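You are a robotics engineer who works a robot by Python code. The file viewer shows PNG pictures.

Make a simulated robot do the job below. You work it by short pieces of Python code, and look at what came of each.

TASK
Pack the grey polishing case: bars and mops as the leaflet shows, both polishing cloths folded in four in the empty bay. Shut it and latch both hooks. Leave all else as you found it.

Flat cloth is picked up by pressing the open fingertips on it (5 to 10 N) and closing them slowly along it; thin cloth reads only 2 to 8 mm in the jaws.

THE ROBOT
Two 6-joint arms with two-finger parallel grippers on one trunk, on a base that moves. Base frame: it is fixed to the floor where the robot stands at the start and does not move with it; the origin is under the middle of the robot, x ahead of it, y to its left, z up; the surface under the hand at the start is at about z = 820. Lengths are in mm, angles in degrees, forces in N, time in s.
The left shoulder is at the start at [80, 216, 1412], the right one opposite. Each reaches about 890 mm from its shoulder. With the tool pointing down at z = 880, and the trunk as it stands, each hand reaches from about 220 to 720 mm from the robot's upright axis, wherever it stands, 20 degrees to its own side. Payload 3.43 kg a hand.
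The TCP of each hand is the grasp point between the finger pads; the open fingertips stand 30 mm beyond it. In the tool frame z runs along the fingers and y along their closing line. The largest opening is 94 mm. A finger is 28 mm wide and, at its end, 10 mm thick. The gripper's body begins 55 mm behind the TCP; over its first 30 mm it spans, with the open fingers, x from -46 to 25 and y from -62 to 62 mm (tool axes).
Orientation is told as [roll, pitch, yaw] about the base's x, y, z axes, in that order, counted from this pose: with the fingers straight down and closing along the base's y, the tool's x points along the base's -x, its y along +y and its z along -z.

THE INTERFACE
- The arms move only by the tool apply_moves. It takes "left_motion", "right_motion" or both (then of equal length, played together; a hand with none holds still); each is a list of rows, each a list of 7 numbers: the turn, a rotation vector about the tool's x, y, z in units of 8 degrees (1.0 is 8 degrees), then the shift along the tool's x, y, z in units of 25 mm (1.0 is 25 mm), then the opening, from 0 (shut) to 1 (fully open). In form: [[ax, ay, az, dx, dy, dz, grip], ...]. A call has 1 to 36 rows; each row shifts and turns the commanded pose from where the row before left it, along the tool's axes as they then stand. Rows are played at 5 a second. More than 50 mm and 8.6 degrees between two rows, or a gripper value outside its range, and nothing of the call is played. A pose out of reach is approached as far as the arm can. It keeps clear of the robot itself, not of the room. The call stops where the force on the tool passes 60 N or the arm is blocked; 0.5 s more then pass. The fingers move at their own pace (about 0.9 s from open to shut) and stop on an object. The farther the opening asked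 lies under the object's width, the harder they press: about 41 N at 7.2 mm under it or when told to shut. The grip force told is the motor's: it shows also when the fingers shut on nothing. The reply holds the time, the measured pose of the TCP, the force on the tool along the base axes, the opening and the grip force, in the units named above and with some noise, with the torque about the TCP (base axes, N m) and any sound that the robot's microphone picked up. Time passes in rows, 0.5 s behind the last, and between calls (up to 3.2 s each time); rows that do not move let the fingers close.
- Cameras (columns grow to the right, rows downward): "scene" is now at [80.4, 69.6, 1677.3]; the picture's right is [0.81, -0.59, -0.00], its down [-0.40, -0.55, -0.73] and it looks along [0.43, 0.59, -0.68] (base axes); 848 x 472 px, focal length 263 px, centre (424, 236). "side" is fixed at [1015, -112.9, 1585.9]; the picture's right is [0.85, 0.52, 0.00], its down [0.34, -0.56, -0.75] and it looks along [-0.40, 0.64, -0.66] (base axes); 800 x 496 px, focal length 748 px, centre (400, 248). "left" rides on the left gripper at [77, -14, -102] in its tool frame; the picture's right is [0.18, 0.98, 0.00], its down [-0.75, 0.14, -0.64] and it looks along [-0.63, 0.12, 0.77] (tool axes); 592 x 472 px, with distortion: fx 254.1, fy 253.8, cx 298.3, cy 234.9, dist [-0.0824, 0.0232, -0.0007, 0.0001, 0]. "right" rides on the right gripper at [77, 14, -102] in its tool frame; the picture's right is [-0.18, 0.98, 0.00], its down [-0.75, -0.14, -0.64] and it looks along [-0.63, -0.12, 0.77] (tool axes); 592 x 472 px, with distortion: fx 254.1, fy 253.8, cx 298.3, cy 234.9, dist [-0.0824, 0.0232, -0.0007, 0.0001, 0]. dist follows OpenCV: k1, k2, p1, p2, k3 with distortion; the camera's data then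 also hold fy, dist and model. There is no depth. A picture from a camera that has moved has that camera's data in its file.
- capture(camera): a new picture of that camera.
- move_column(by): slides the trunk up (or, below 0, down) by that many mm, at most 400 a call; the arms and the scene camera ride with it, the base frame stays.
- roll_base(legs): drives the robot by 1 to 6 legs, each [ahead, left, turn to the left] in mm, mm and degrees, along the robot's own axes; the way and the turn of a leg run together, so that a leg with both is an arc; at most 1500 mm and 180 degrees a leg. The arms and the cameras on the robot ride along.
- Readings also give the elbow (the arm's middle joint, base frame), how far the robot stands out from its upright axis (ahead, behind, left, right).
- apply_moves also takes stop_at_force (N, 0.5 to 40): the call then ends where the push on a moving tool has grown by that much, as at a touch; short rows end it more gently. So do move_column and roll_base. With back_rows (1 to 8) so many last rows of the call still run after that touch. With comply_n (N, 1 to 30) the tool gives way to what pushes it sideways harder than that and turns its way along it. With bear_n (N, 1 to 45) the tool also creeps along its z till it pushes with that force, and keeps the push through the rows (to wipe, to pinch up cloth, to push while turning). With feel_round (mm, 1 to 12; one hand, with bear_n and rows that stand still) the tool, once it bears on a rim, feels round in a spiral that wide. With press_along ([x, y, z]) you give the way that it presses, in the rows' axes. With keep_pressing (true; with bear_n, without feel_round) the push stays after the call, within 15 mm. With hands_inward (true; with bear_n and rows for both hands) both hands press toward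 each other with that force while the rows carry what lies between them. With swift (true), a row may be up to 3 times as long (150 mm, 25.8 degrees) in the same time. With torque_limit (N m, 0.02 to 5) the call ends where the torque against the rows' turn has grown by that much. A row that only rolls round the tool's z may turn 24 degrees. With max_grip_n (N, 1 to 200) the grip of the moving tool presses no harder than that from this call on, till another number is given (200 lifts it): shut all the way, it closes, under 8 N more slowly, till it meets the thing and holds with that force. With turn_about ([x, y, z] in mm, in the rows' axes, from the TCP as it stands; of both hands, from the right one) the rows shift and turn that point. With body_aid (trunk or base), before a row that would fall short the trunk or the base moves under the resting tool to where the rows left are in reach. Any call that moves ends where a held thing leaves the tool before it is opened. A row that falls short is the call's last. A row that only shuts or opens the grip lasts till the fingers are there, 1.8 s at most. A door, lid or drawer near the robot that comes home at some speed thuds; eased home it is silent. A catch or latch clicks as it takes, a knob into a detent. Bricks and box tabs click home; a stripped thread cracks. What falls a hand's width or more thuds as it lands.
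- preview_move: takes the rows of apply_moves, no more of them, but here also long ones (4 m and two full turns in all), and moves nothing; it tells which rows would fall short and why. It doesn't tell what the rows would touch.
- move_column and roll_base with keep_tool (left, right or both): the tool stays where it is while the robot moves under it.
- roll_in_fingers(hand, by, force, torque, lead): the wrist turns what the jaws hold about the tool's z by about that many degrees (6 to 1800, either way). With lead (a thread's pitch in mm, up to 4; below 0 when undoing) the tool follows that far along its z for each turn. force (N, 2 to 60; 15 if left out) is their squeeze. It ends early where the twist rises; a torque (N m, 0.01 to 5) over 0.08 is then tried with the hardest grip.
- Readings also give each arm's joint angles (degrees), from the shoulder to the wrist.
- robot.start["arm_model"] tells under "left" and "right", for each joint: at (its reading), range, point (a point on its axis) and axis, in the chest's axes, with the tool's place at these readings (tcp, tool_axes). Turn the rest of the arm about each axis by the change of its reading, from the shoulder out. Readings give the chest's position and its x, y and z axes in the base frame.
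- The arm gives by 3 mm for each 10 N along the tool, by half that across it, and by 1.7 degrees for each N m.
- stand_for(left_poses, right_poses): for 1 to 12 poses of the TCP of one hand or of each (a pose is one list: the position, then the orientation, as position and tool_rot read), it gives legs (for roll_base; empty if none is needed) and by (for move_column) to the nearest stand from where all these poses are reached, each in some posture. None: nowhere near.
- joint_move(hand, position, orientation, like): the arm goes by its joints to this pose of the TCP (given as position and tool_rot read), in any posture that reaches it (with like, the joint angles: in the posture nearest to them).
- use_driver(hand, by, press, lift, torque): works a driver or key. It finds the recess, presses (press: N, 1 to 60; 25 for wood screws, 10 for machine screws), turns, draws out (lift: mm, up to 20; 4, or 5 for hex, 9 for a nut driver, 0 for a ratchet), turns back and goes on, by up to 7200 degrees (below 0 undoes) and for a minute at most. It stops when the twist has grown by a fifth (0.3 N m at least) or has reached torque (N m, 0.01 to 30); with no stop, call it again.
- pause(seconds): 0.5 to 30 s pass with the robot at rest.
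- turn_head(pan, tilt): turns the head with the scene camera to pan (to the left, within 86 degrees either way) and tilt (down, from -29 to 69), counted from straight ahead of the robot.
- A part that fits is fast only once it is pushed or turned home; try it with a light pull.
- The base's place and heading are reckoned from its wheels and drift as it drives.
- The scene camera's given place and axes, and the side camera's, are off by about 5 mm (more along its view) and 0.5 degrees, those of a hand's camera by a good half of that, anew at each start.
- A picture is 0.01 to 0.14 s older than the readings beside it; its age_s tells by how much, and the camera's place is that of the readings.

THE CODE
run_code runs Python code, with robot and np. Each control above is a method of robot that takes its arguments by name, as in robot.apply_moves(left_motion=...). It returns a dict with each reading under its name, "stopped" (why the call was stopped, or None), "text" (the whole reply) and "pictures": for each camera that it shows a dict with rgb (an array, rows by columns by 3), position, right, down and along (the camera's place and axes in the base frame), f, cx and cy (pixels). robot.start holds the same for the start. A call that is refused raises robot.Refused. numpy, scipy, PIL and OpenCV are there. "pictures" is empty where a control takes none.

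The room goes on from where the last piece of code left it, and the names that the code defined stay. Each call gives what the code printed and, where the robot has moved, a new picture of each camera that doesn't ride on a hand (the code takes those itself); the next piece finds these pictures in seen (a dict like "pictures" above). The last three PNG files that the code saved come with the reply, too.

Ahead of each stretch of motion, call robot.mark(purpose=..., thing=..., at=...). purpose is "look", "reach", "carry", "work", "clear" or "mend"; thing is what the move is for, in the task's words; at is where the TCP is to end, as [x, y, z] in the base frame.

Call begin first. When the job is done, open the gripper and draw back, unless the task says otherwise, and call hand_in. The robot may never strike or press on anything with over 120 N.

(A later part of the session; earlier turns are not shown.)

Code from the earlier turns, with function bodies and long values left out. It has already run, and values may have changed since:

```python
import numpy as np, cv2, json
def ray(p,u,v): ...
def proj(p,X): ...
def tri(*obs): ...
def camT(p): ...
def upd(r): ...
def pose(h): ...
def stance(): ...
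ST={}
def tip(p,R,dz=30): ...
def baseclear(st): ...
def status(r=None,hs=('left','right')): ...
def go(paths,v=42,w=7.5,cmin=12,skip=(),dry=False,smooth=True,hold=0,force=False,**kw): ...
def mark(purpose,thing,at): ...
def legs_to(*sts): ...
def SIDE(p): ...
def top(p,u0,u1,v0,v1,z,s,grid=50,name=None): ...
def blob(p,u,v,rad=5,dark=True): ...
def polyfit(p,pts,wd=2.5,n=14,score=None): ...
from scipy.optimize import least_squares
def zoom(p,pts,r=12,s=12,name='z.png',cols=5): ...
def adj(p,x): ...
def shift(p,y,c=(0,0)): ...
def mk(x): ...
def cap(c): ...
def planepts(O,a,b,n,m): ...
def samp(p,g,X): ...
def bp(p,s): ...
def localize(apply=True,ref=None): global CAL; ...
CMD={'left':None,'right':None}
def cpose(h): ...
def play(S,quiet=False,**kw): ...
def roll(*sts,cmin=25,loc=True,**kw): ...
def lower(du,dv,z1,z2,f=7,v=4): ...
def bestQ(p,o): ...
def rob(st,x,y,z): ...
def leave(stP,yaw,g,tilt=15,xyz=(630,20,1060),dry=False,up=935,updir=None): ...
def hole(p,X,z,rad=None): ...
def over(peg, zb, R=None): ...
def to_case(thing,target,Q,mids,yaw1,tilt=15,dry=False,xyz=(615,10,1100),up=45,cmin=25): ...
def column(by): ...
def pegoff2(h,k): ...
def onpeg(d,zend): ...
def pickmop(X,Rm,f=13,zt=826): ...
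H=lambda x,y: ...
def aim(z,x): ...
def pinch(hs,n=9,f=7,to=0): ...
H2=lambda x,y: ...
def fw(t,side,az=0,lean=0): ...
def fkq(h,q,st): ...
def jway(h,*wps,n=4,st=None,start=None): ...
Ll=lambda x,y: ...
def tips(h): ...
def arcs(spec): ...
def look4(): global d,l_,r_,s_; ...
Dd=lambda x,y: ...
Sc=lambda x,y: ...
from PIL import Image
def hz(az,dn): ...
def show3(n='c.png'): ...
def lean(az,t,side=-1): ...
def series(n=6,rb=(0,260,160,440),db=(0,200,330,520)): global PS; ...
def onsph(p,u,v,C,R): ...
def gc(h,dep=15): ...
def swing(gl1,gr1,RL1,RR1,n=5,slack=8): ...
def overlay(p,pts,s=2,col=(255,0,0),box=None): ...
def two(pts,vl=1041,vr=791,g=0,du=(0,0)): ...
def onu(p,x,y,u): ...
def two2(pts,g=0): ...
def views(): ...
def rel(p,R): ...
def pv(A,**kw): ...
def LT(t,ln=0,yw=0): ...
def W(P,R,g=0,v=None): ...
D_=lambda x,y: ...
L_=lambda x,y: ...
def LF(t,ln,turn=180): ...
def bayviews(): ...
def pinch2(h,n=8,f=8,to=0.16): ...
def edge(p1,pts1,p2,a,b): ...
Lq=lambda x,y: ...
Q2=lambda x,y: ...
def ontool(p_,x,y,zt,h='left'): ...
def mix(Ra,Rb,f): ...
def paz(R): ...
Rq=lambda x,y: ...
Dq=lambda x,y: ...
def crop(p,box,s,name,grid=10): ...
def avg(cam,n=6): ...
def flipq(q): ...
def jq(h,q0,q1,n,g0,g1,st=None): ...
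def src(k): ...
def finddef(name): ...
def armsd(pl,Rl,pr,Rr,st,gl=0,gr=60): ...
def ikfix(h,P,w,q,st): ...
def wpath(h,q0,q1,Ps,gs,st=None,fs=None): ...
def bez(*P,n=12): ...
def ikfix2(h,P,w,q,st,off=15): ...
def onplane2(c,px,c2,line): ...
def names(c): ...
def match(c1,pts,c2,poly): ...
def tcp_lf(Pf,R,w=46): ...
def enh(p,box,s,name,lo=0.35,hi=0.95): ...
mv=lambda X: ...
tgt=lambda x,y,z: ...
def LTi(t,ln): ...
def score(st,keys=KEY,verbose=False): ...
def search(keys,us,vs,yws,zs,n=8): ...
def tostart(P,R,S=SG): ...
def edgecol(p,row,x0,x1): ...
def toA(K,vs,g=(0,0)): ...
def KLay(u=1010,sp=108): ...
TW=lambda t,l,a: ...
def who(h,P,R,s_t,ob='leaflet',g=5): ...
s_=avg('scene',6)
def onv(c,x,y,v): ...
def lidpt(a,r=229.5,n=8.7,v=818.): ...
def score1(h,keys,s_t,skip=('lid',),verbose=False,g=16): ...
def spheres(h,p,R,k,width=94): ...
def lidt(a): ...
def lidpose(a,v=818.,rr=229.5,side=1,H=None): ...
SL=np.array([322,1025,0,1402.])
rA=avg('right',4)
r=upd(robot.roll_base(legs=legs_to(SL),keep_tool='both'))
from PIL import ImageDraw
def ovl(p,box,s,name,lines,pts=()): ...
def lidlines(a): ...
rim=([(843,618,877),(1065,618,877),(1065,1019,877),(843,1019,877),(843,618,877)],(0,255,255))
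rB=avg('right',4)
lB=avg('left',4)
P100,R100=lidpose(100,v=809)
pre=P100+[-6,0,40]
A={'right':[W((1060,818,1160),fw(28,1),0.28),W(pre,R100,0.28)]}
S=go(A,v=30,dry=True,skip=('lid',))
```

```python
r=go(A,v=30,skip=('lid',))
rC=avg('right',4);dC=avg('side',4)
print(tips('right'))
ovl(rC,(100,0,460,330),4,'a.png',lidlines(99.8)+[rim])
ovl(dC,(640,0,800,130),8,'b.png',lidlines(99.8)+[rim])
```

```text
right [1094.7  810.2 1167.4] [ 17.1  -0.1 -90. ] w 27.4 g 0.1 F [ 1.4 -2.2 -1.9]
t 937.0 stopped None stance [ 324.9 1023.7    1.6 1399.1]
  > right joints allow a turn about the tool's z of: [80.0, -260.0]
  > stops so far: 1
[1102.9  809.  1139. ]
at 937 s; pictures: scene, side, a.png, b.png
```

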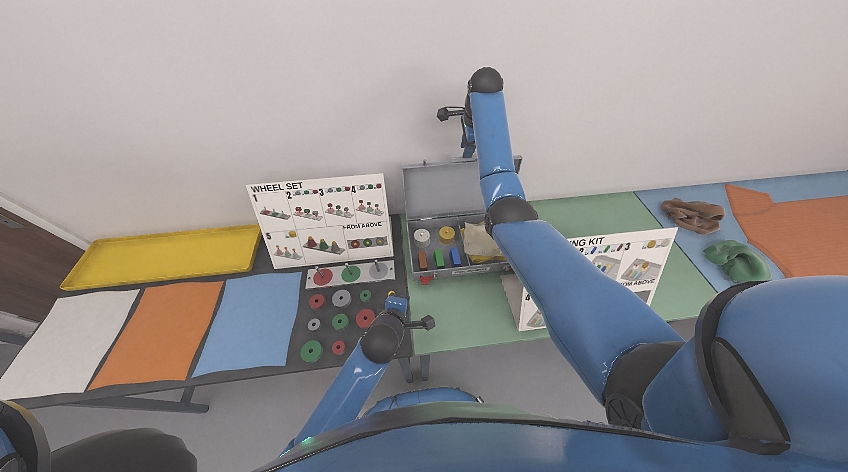

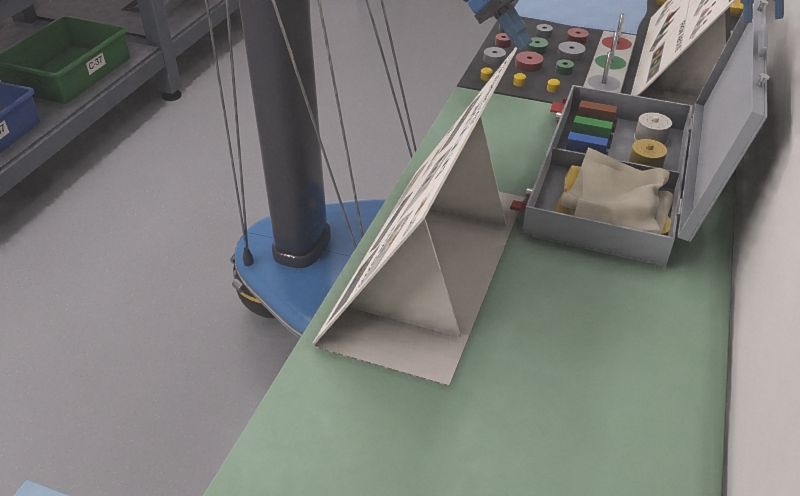

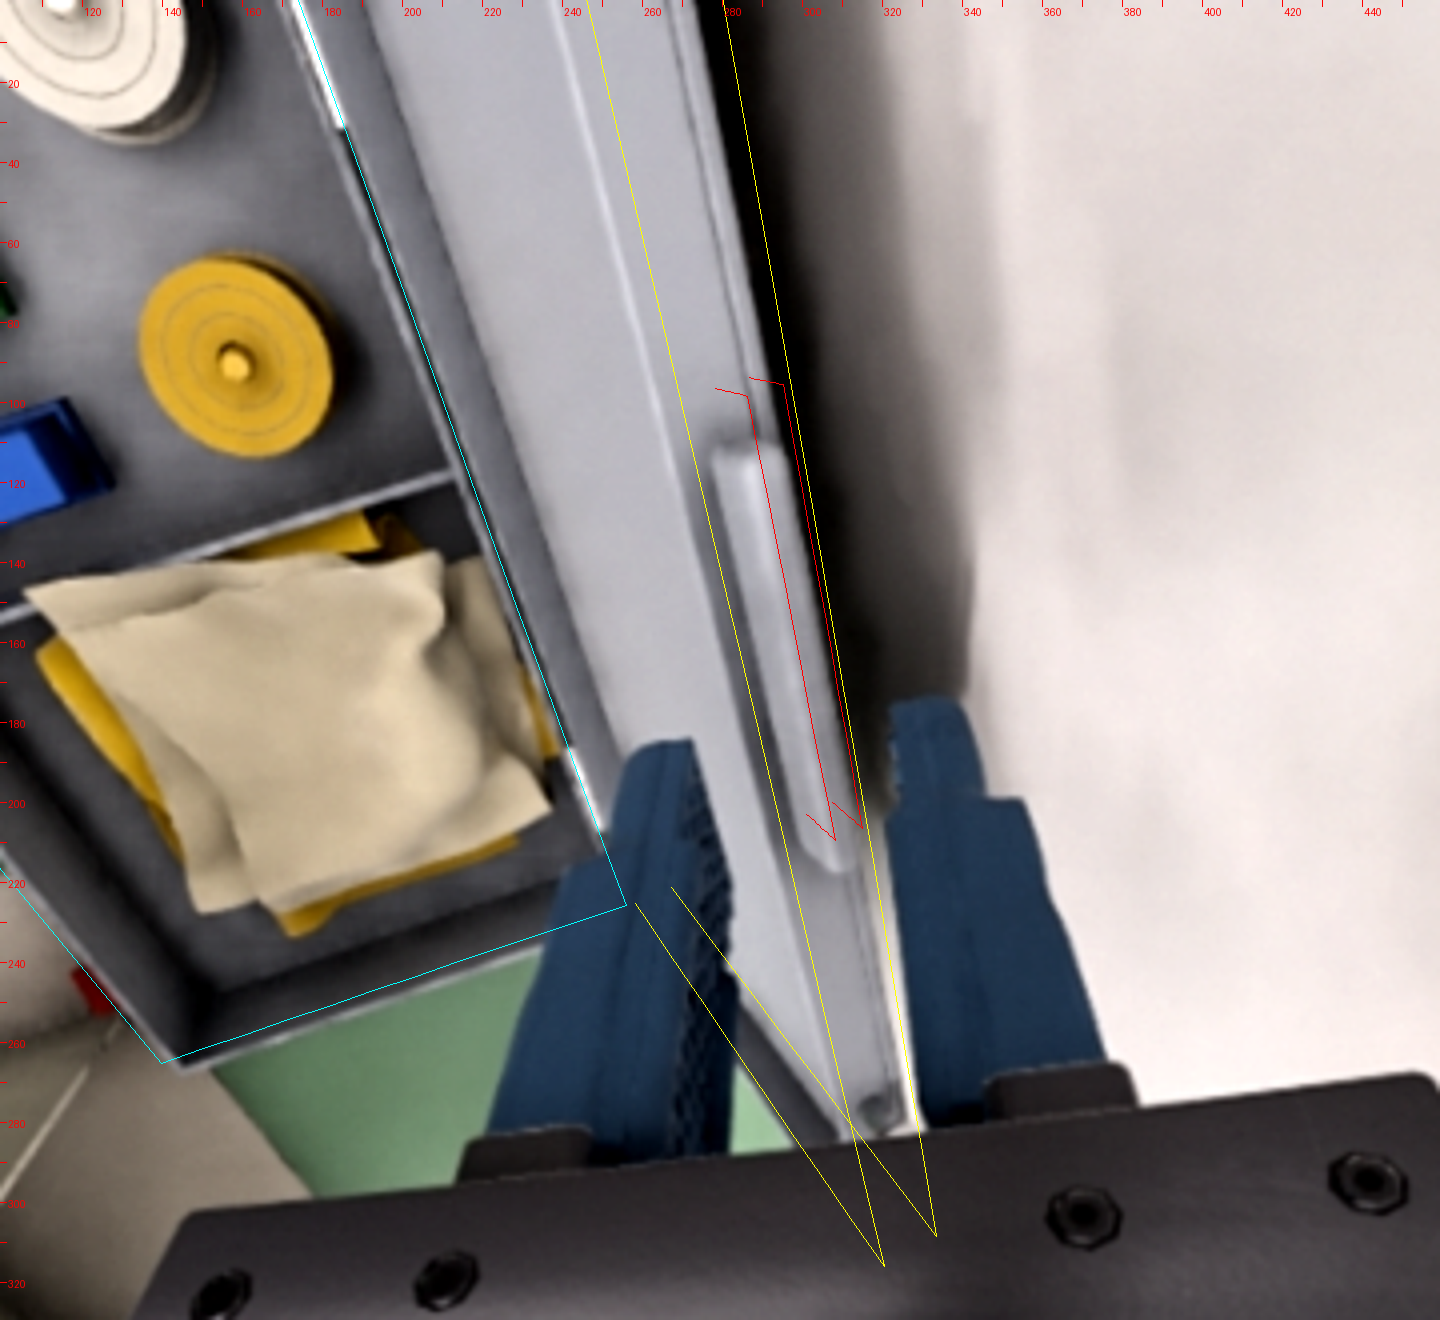

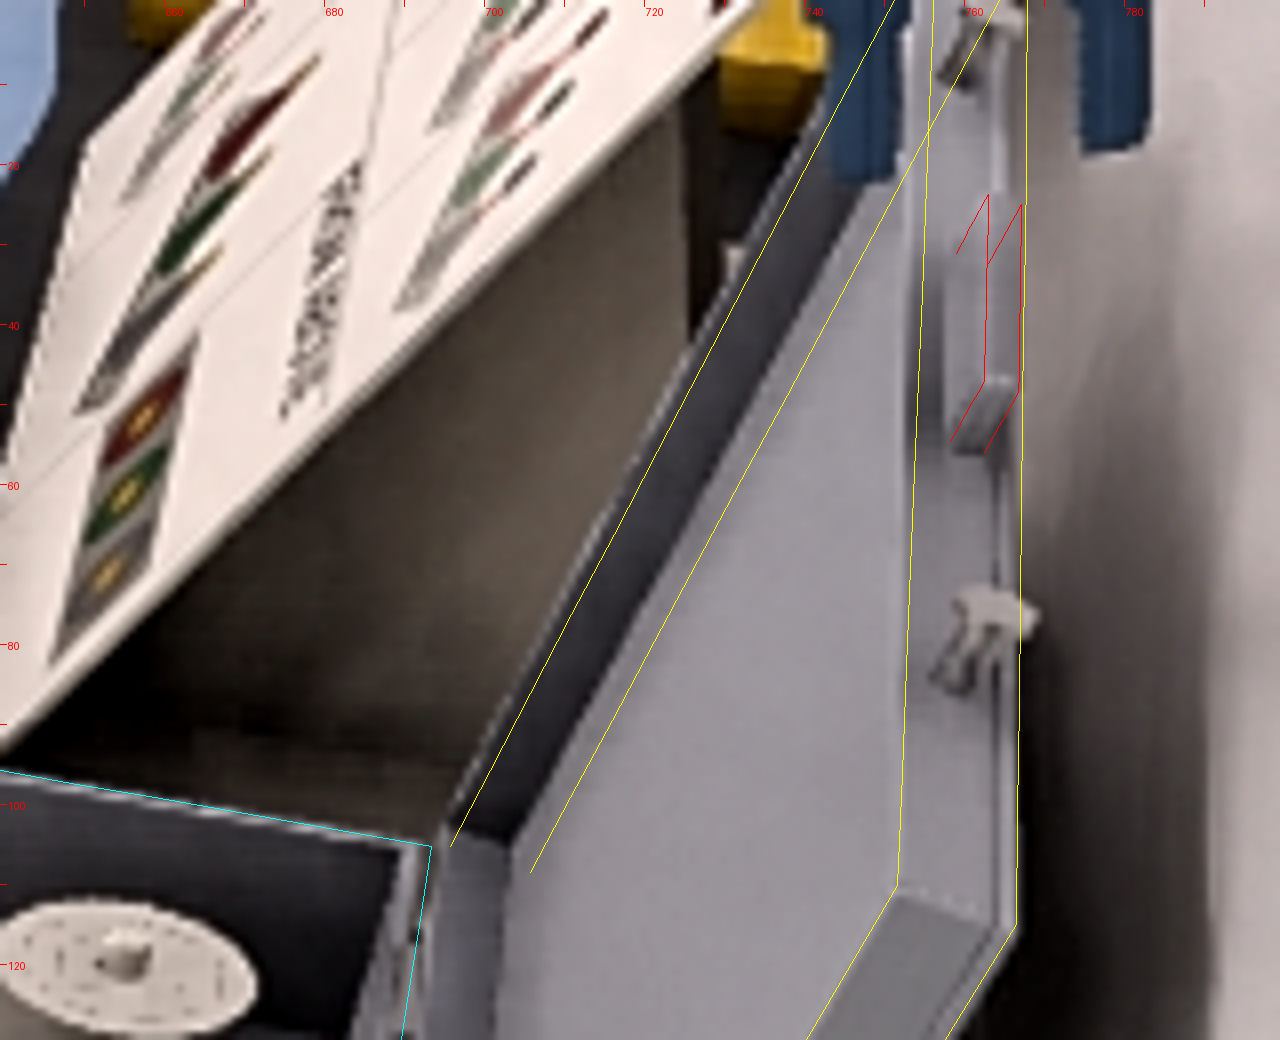

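```python
i1=ovl(rB,(315,90,375,190),10,None,[]);i2=ovl(rC,(255,95,335,230),8,None,[])
im=Image.new('RGB',(i1.width+i2.width,max(i1.height,i2.height)));im.paste(i1,(0,0));im.paste(i2,(i1.width,0));im.save('a.png')
print(tri((rB,344.5,106.5),(rC,289.5,112)))
print(tri((rB,350,177.5),(rC,308.5,217)))
# fingertip projections
p,R=pose('right')
for sgn in(-1,1):
    for x in (-14,14,-9,9):
        Q=p+R@np.array([x,sgn*13.7,30]);print(sgn,x,proj(rC,Q).round(1),proj(dC,Q).round(1))
```

```text
(array([1116.2,  848.4, 1109.5]), [1.2070717168513965, 1.2070717168511085])
(array([1114.3,  771.6, 1112.6]), [0.5433058971041254, 0.5433058971042826])
-1 -14 [[278.9 217.1]] [[748.8  24.1]]
-1 14 [[267.6 178.3]] [[749.2  16. ]]
-1 -9 [[277.  210.8]] [[748.9  22.6]]
-1 9 [[269.8 185.9]] [[749.2  17.5]]
1 -14 [[321.3 210.5]] [[770.8  21.5]]
1 14 [[314.8 170.1]] [[770.8  13.4]]
1 -9 [[320.3 204. ]] [[770.8  20. ]]
1 9 [[316.1 178. ]] [[770.8  14.8]]
at 937 s; pictures: a.png
```

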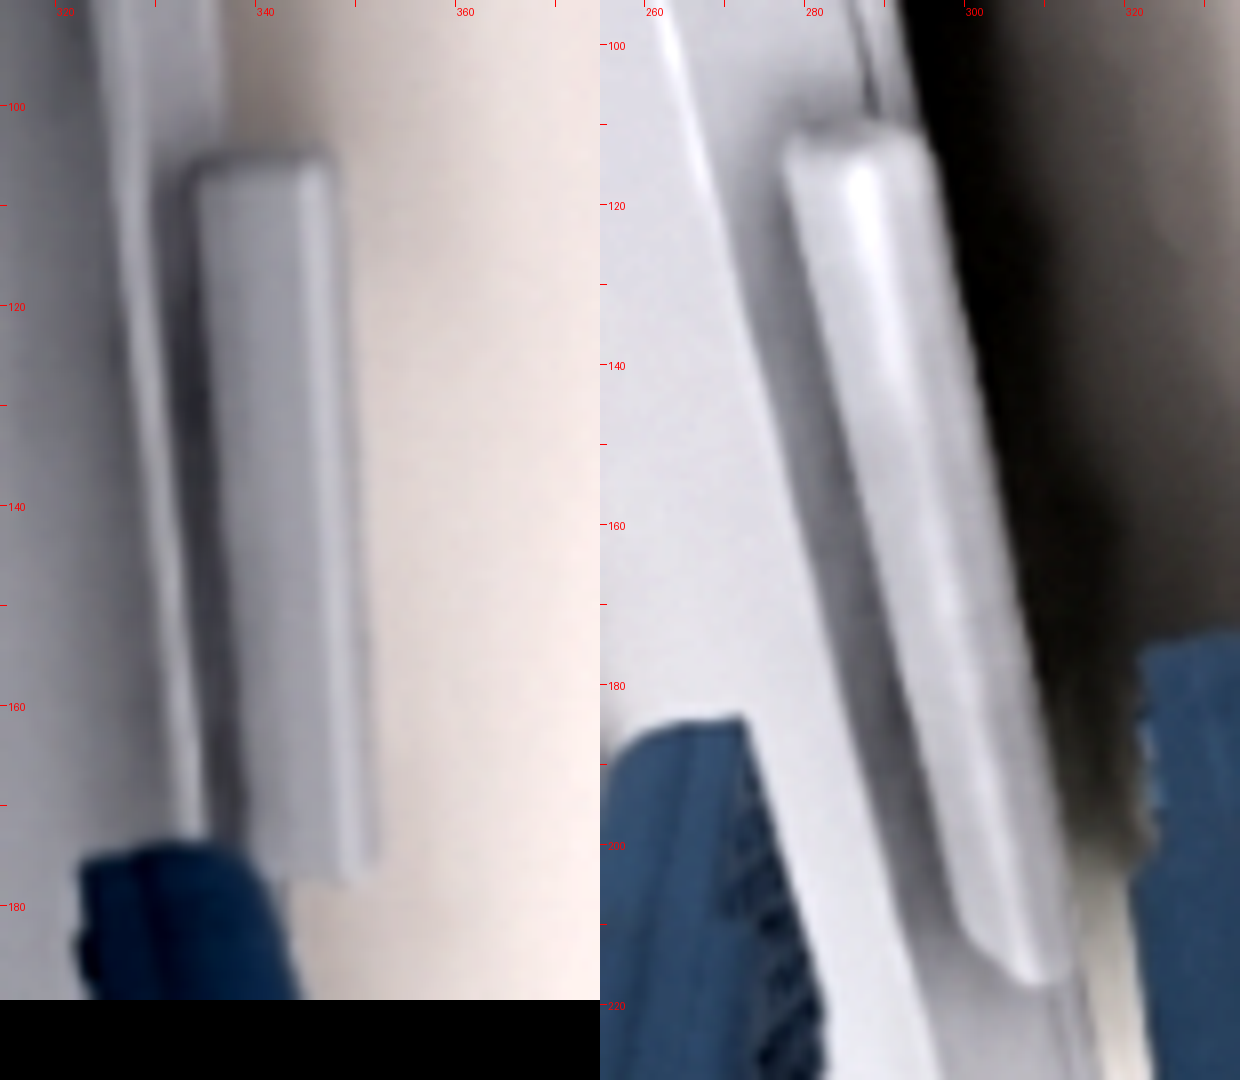

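```python
HG=np.array([1065.,877.5])
def sketch(items,name):
    n=len(items);im=Image.new('RGB',(400*4,400*((n+3)//4)),'white');dr=ImageDraw.Draw(im)
    for i,(a,P,t) in enumerate(items):
        c=lidpt(a,233,8.7)[[0,2]];ox,oy=(i%4)*400+200,(i//4)*400+200
        f=lambda q:(ox+(q[0]-c[0])*4,oy-(q[1]-c[1])*4)
        poly=lambda Q,col:dr.polygon([f(q) for q in Q],outline=col)
        poly([lidpt(a,r,n_)[[0,2]] for r,n_ in((190,0),(226.5,0),(226.5,18.6),(190,18.6))],'black')
        poly([lidpt(a,r,n_)[[0,2]] for r,n_ in((226.5,5.7),(239,5.7),(239,11.7),(226.5,11.7))],'red')
        e=np.array([np.cos(np.radians(t)),np.sin(np.radians(t))]);z=np.array([e[1],-e[0]]);p=np.array(P)[[0,2]]
        for s in(-1,1): poly([p+s*e*y-z*l for y,l in((13.7,0),(23.7,0),(23.7,20),(28,20),(30,40),(13.7,40))],'blue')
        if a<12: poly([(839,877),(870,877),(870,845),(839,845)],'black')
        dr.text((ox-190,oy-190),'a=%g t=%g'%(a,t),fill='black')
    im.save(name)
it=[(99.8,(1109,809,1112),17),(99.8,(1109,809,1098),17)]+[(a,lidpose(a)[0],lidt(a)) for a in(95,88,82,75,66,55,40,25,10,0)]
sketch(it,'a.png')
```

```text
at 937 s; pictures: a.png
```

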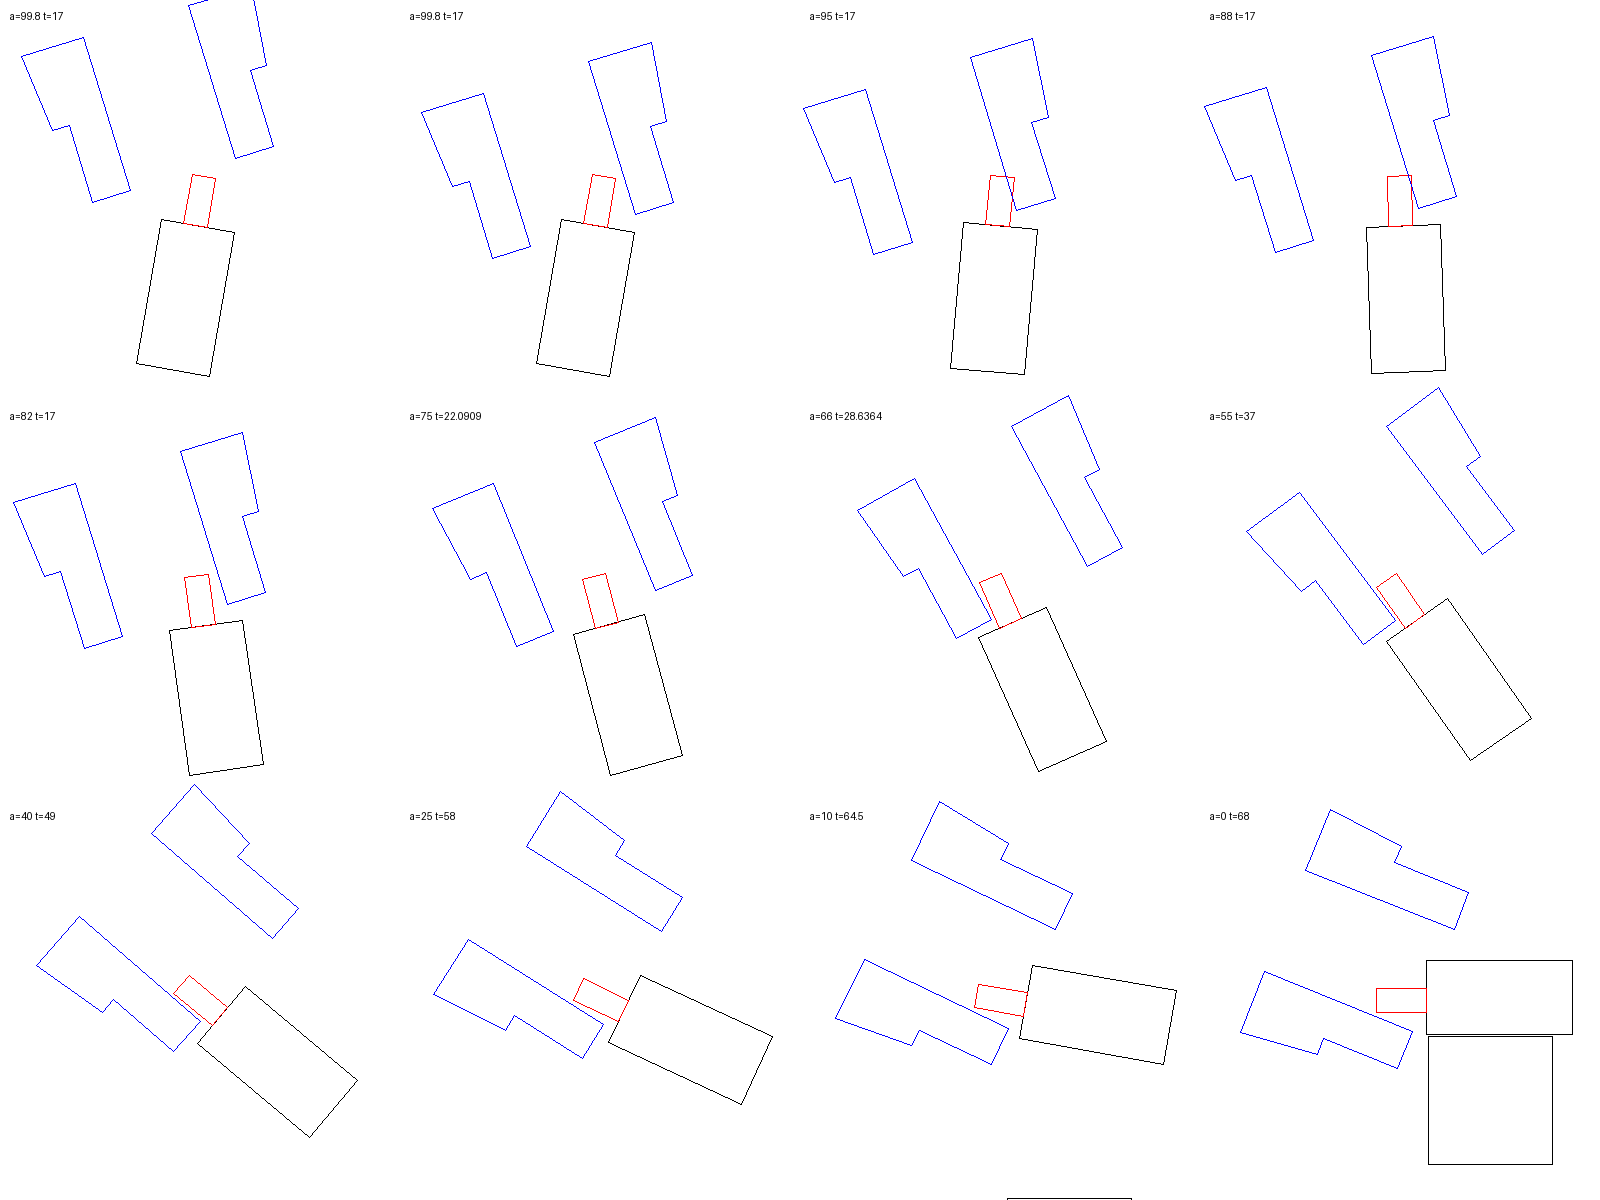

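```python
A={'right':[W((1108.5,809,1116),R100,0.28,16),W((1109,809,1098.5),R100,0.28,8)]}
r=go(A,v=16,skip=('lid',),hold=1)
rD=avg('right',4);dD=avg('side',4)
print(tips('right'))
ovl(rD,(160,40,400,300),5,'a.png',[])
ovl(dD,(700,0,800,100),10,'b.png',[])
```

```text
right [1100.6  810.1 1126.5] [ 17.1  -0.1 -90. ] w 27.4 g 0.0 F [ 1.8 -1.8  1.8]
t 938.7 stopped None stance [ 325.  1023.7    1.6 1399.1]
  > right joints allow a turn about the tool's z of: [80.0, -260.0]
  > stops so far: 1
[1109.   809.  1098.5]
at 939 s; pictures: scene, side, a.png, b.png
```

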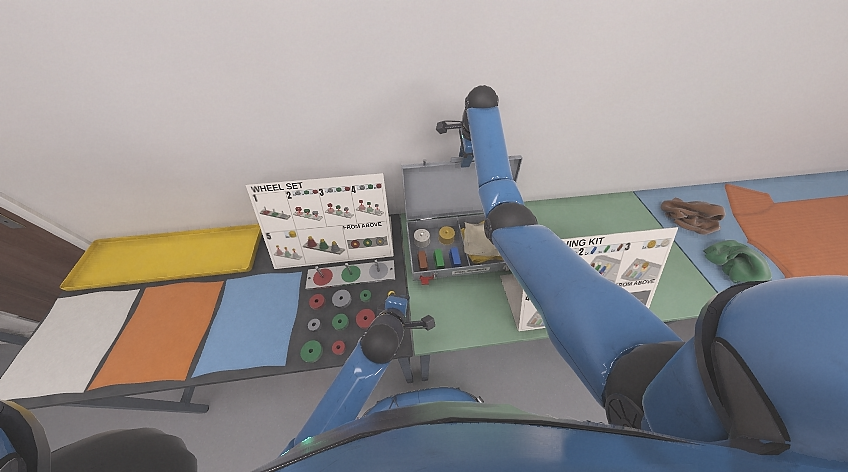

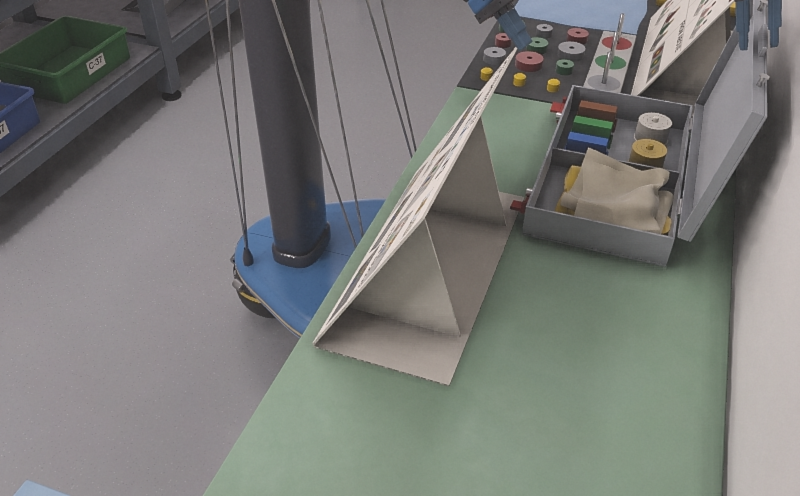

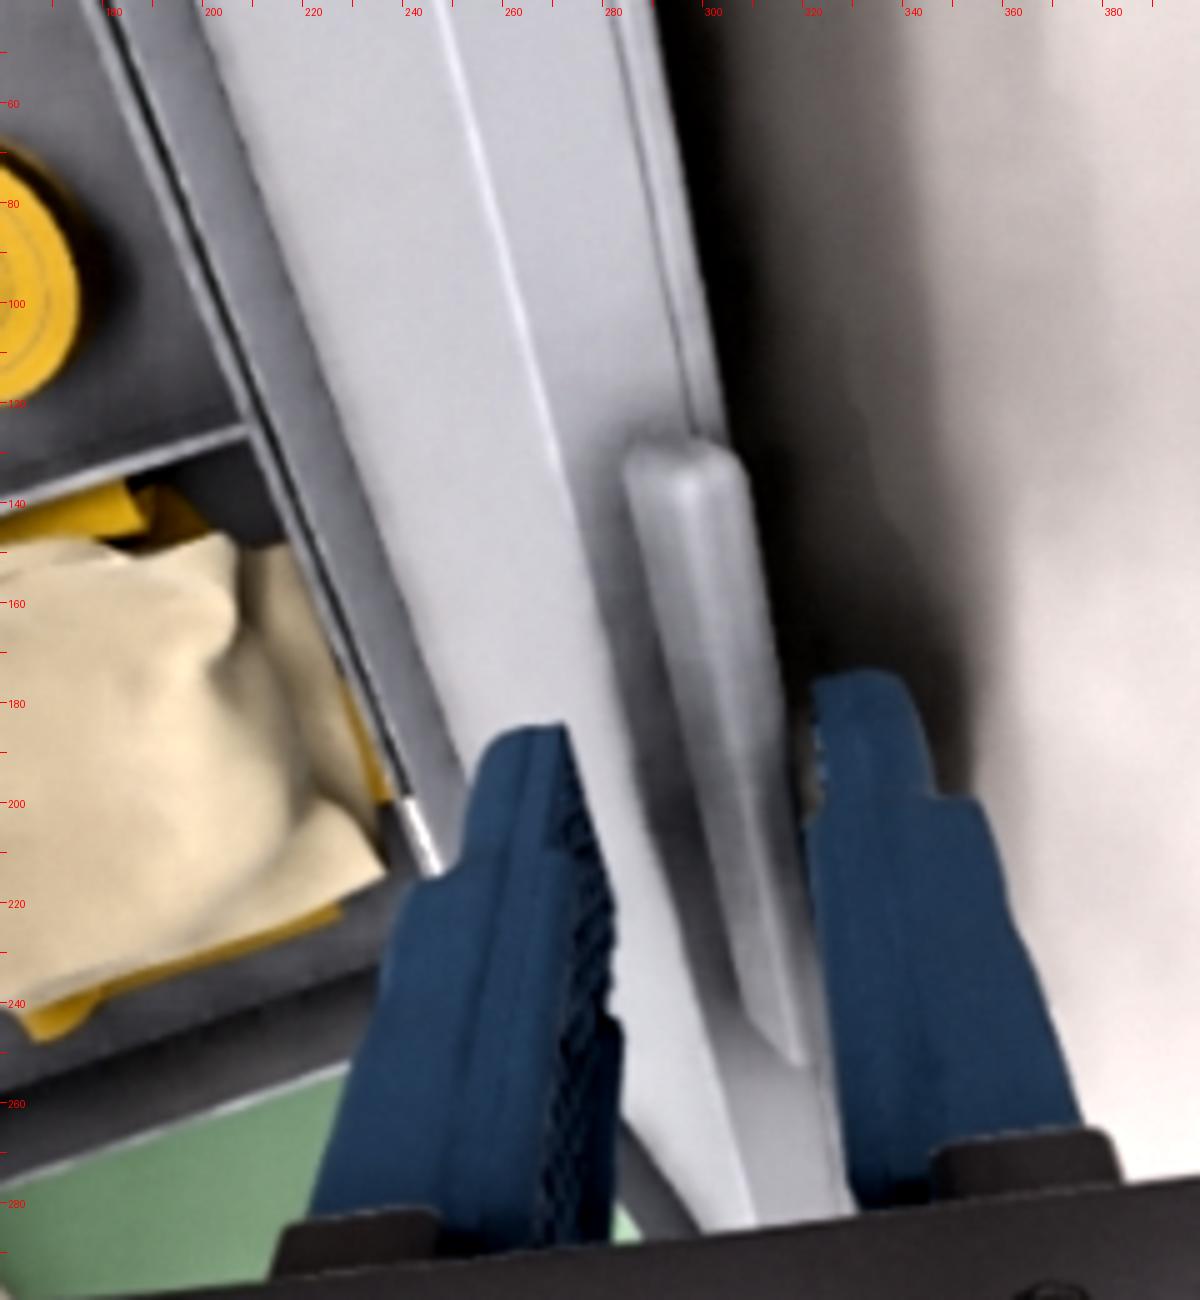

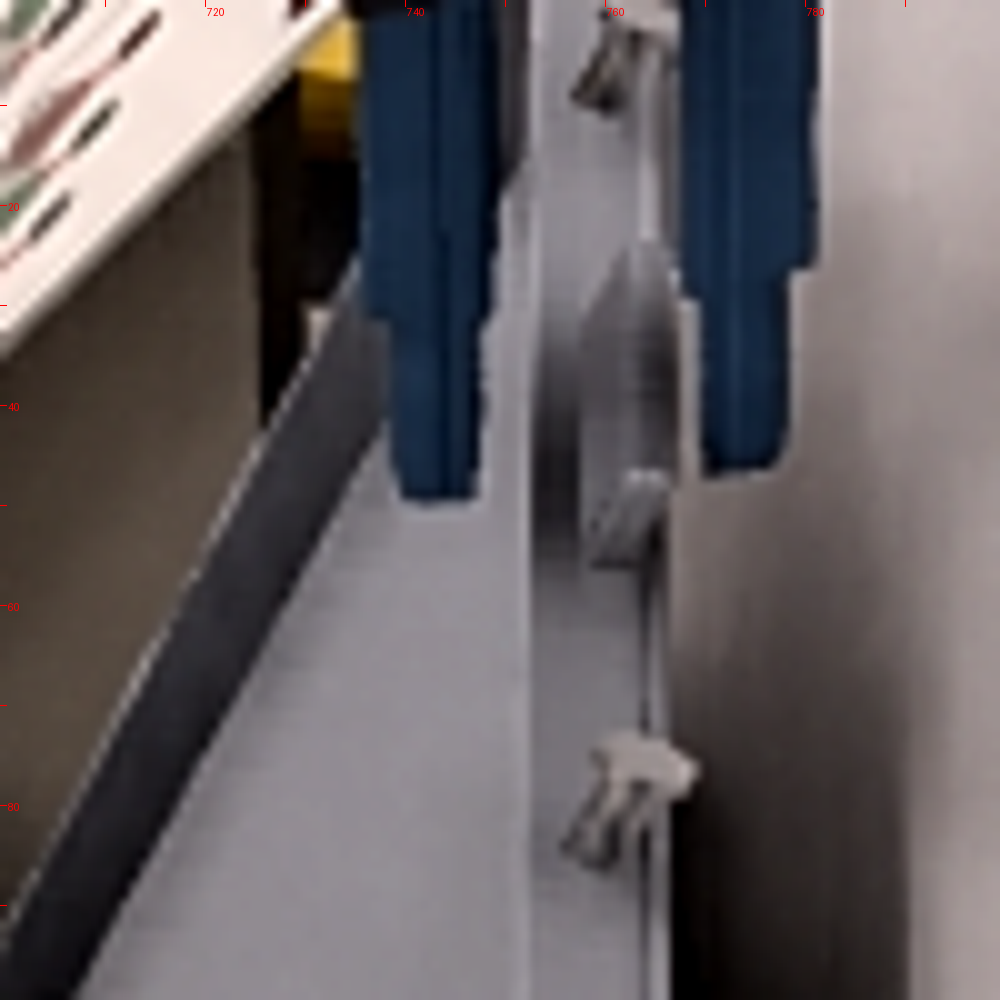

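```python
print(tri((rB,345.5,106),(rC,290.5,112),(rD,302,132)))
print(tri((rB,350.5,177.5),(rC,309.5,217),(rD,321,252)))
A={'right':[W(*lidpose(a,v=809),0.28,v_) for a,v_ in((99,7),(95,12),(90,14),(85,12),(80,12),(75,12),(70,12),(65,14),(60,14))]}
S=go(A,v=14,skip=('lid',),dry=True)
print(pv(A,v=14))
mark('work','lid of the polishing case',tip(*lidpose(0,v=809)))
r=go(A,v=14,skip=('lid',))
rE=avg('right',4);dE=avg('side',4)
print(tips('right'))
ovl(rE,(160,40,400,300),5,'a.png',[])
ovl(dE,(540,0,780,260),5,'b.png',lidlines(60))
```

```text
(array([1116.7,  848.8, 1110.3]), [1.219288676716264, 0.8867166019094959, 0.3388450132338284])
(array([1115. ,  771.5, 1112.6]), [0.7585627621468586, 0.42938739828255257, 0.35924568767520504])
check {'right': {'rows': 15, 'clear': (31, 'wall', 0), 'D': 632, 'bad': []}}
every row is in reach
right [ 949.8  809.6 1111.2] [ 32.8   0.  -90. ] w 27.6 g 0.2 F [ 0.6 -1.2 -0.2]
t 942.0 stopped None stance [ 324.7 1023.6    1.6 1399.1]
  > right joints allow a turn about the tool's z of: [80.0, -260.0]
  > stops so far: 1
[ 965.9  809.  1086.1]
at 942 s; pictures: scene, side, a.png, b.png
```

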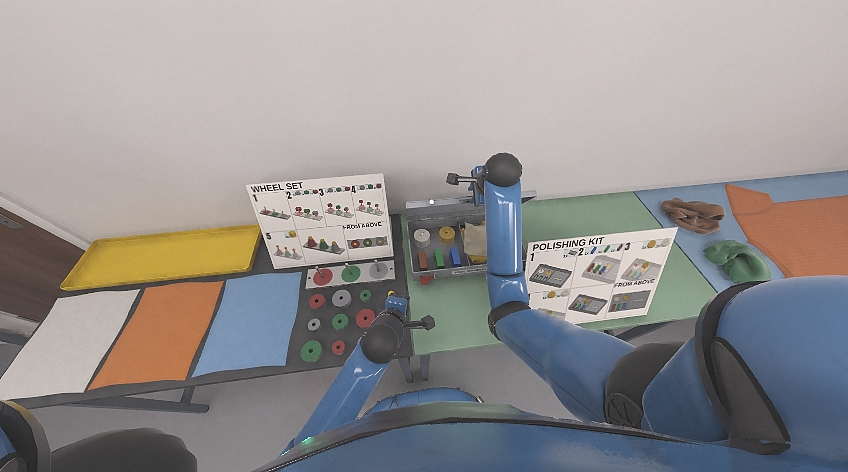

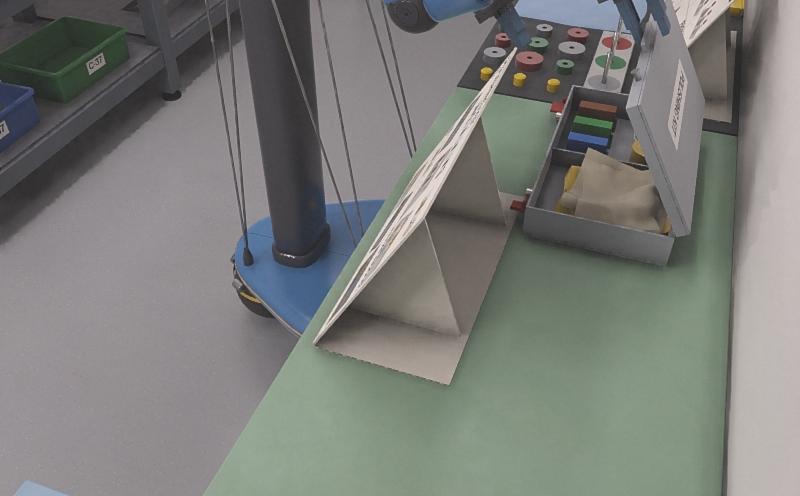

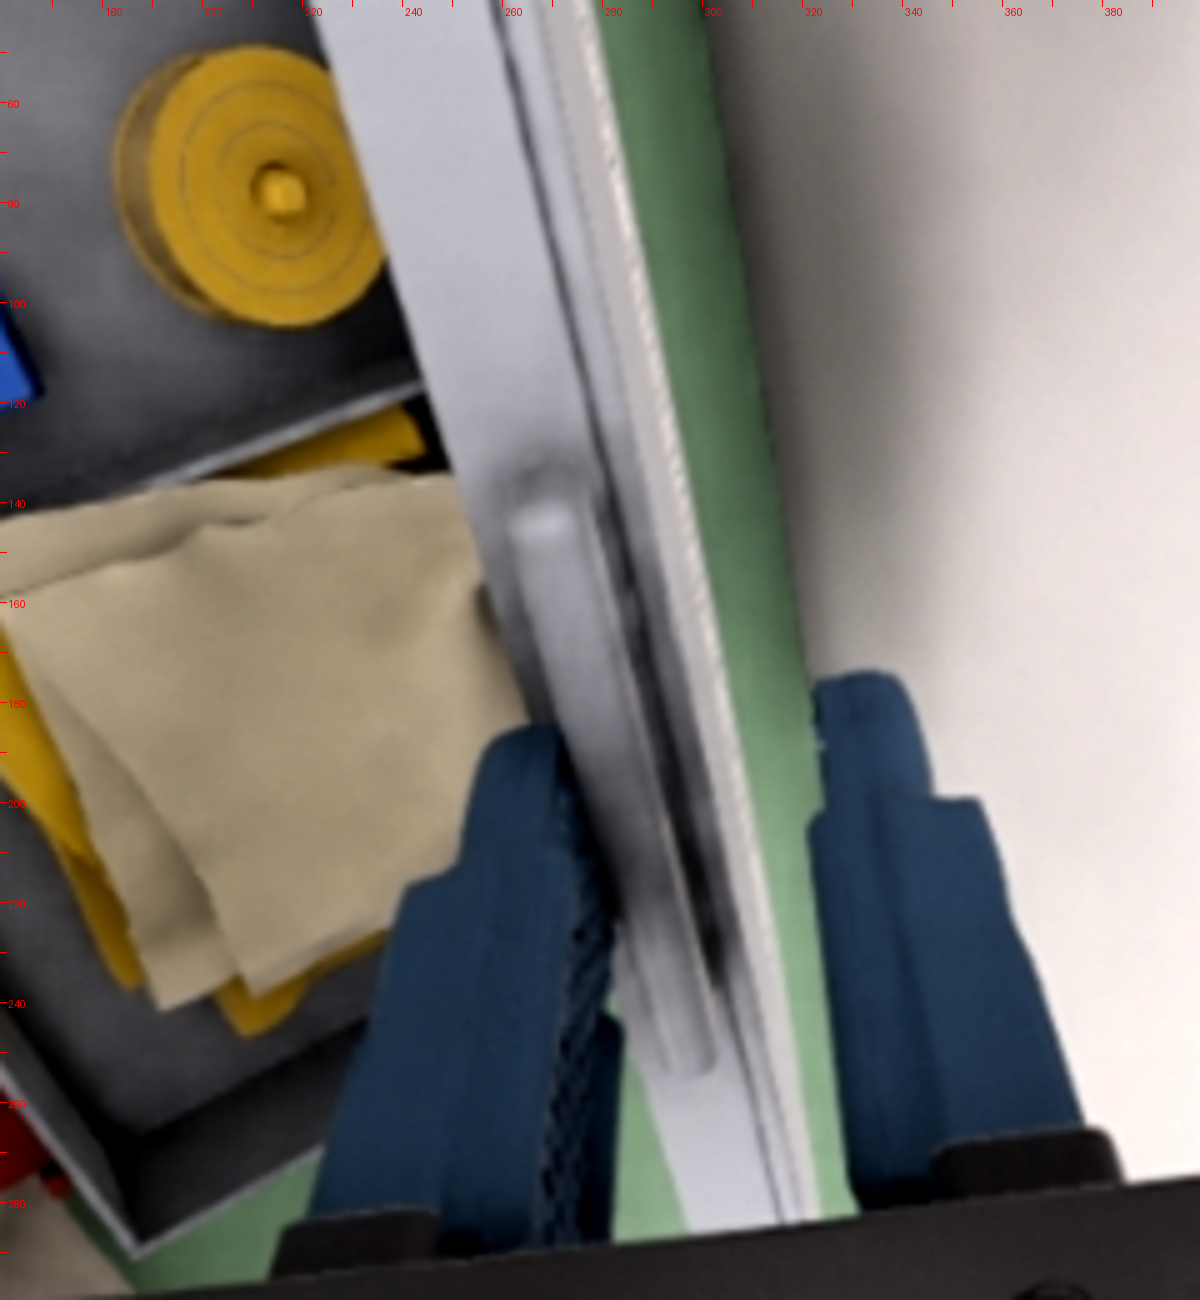

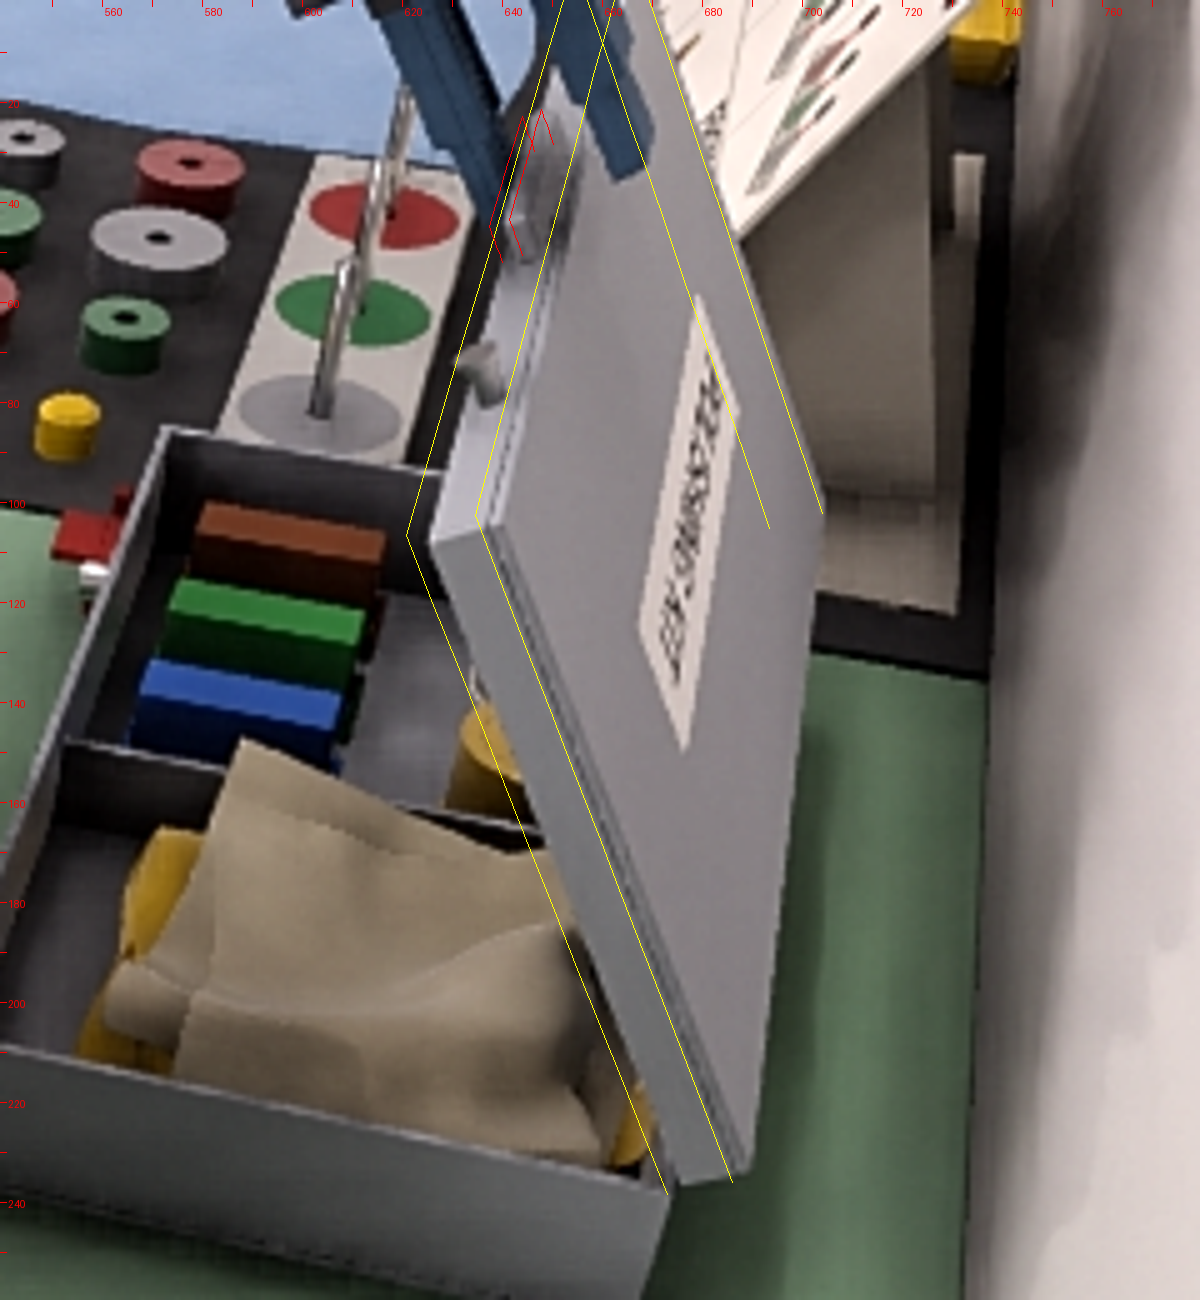

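```python
def intool(p,X,h='right'):
    P,R=pose(h);return (R.T@(np.array(X)-P)).round(1)
a1=onv(rE,268,143.5,848.8);a2=onv(rE,297,254,771.5)
print(a1,a2,intool(rE,a1),intool(rE,a2))
print('model',lidpt(60,239,8.7),intool(rE,lidpt(60,239,8.7,810)))
for X in(a1,a2): print(np.hypot(X[0]-HG[0],X[2]-HG[1]))
# known length fit
def fitlen(p,q1,q2,Lh=77.3):
    o,d1=ray(p,*q1);_,d2=ray(p,*q2)
    f=lambda s:(o+d1*s[0])-(o+d2*s[1])-np.array([1.5,Lh,-1.5])
    s=least_squares(f,[140,170]).x;return o+d1*s[0],o+d2*s[1]
for p,q1,q2 in((rD,(302,132),(321,252)),(rE,(268,143.5),(297,254))):
    b1,b2=fitlen(p,q1,q2);m=(b1+b2)/2;print(b1,b2,np.hypot(m[0]-HG[0],m[2]-HG[1]))
ovl(rE,(160,40,400,300),5,'a.png',lidlines(60))
```

```text
[ 952.9  848.8 1097.6] [ 955.2  771.5 1091.7] [39.2 -4.8 13.2] [-38.1  -6.1  19.3]
model [ 953.   818.  1088.8] [ 0.4 -9.4 20.6]
246.97348591507878
240.72923442068645
[1116.5  849.4 1111.3] [1114.8  772.1 1112.7] 239.91111269493143
[ 957.7  844.6 1085.9] [ 956.9  767.3 1087.6] 235.33549201892166
at 942 s; pictures: a.png
```

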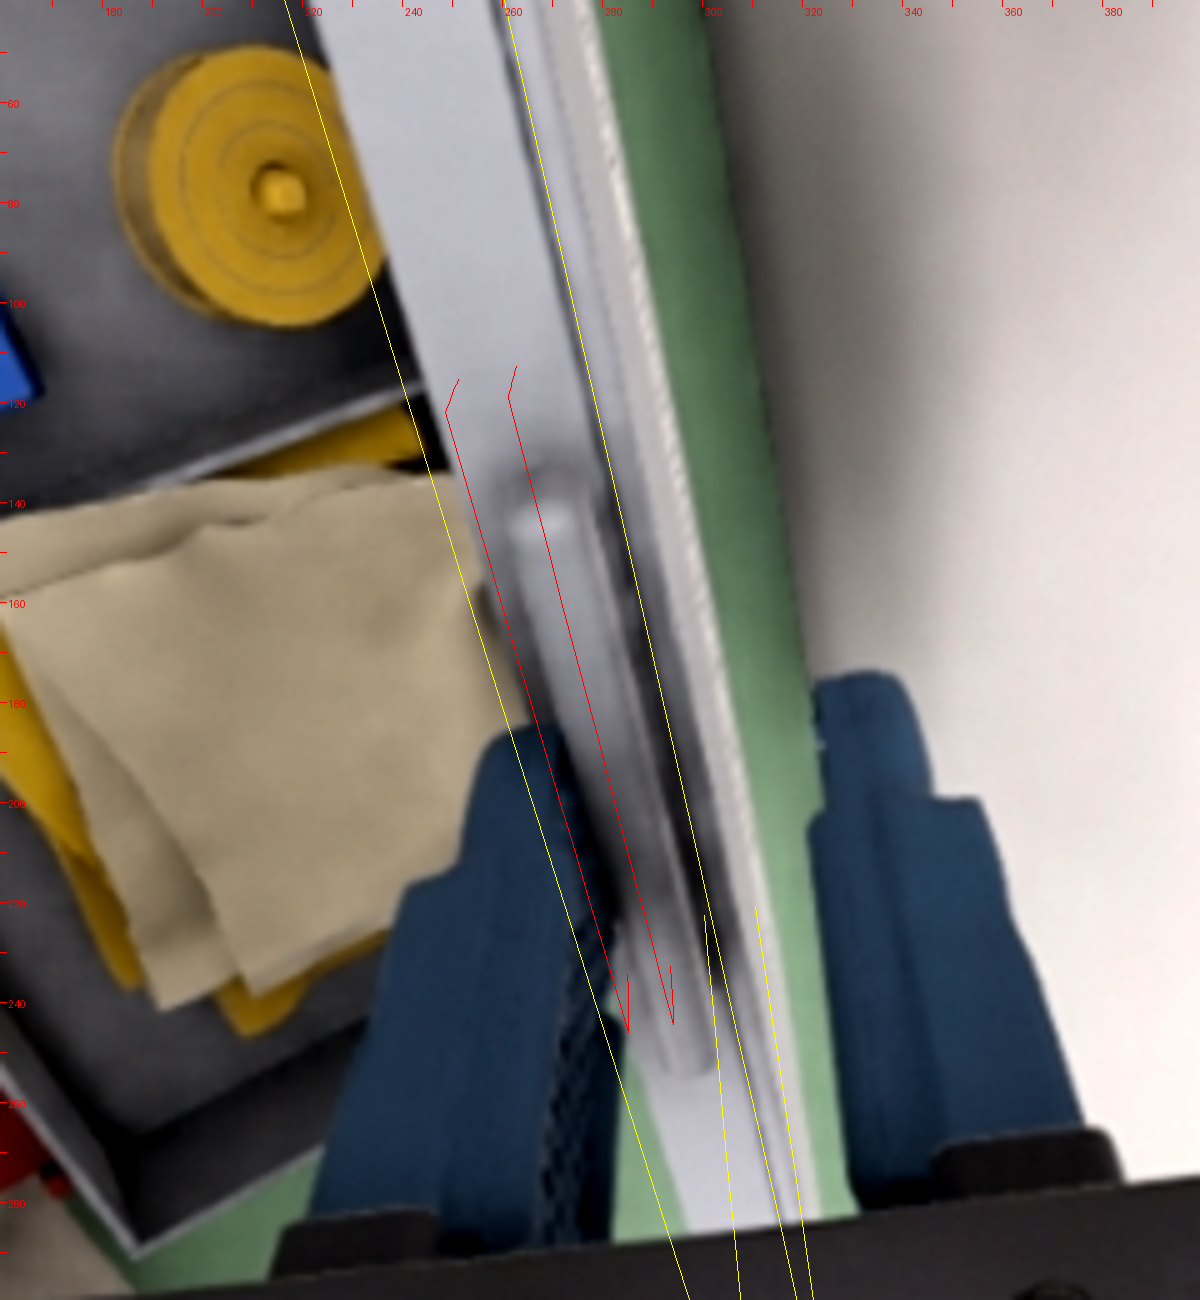

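```python
def fingl(h,col=(0,255,0),P=None,R=None,w=None):
    if P is None: P,R=pose(h)
    if w is None: w=ST[h+'_gripper_width']
    L=[]
    for s in(-1,1):
        y0,y1=s*w/2,s*(w/2+10)
        for z in(30,):
            L.append(([P+R@np.array([x,y,z]) for x,y in((-9,y0),(9,y0),(9,y1),(-9,y1),(-9,y0))],col))
        for x in(-9,9):
            for y in(y0,y1): L.append(([P+R@np.array([x,y,30]),P+R@np.array([x,y,10])],col))
    return L
HG0=HG.copy();HG=np.array([1069.,878]);ll=lidlines(60.2);HG=HG0
ovl(dE,(600,0,700,120),10,'b.png',ll+fingl('right'))
```

```text
at 942 s; pictures: b.png
```

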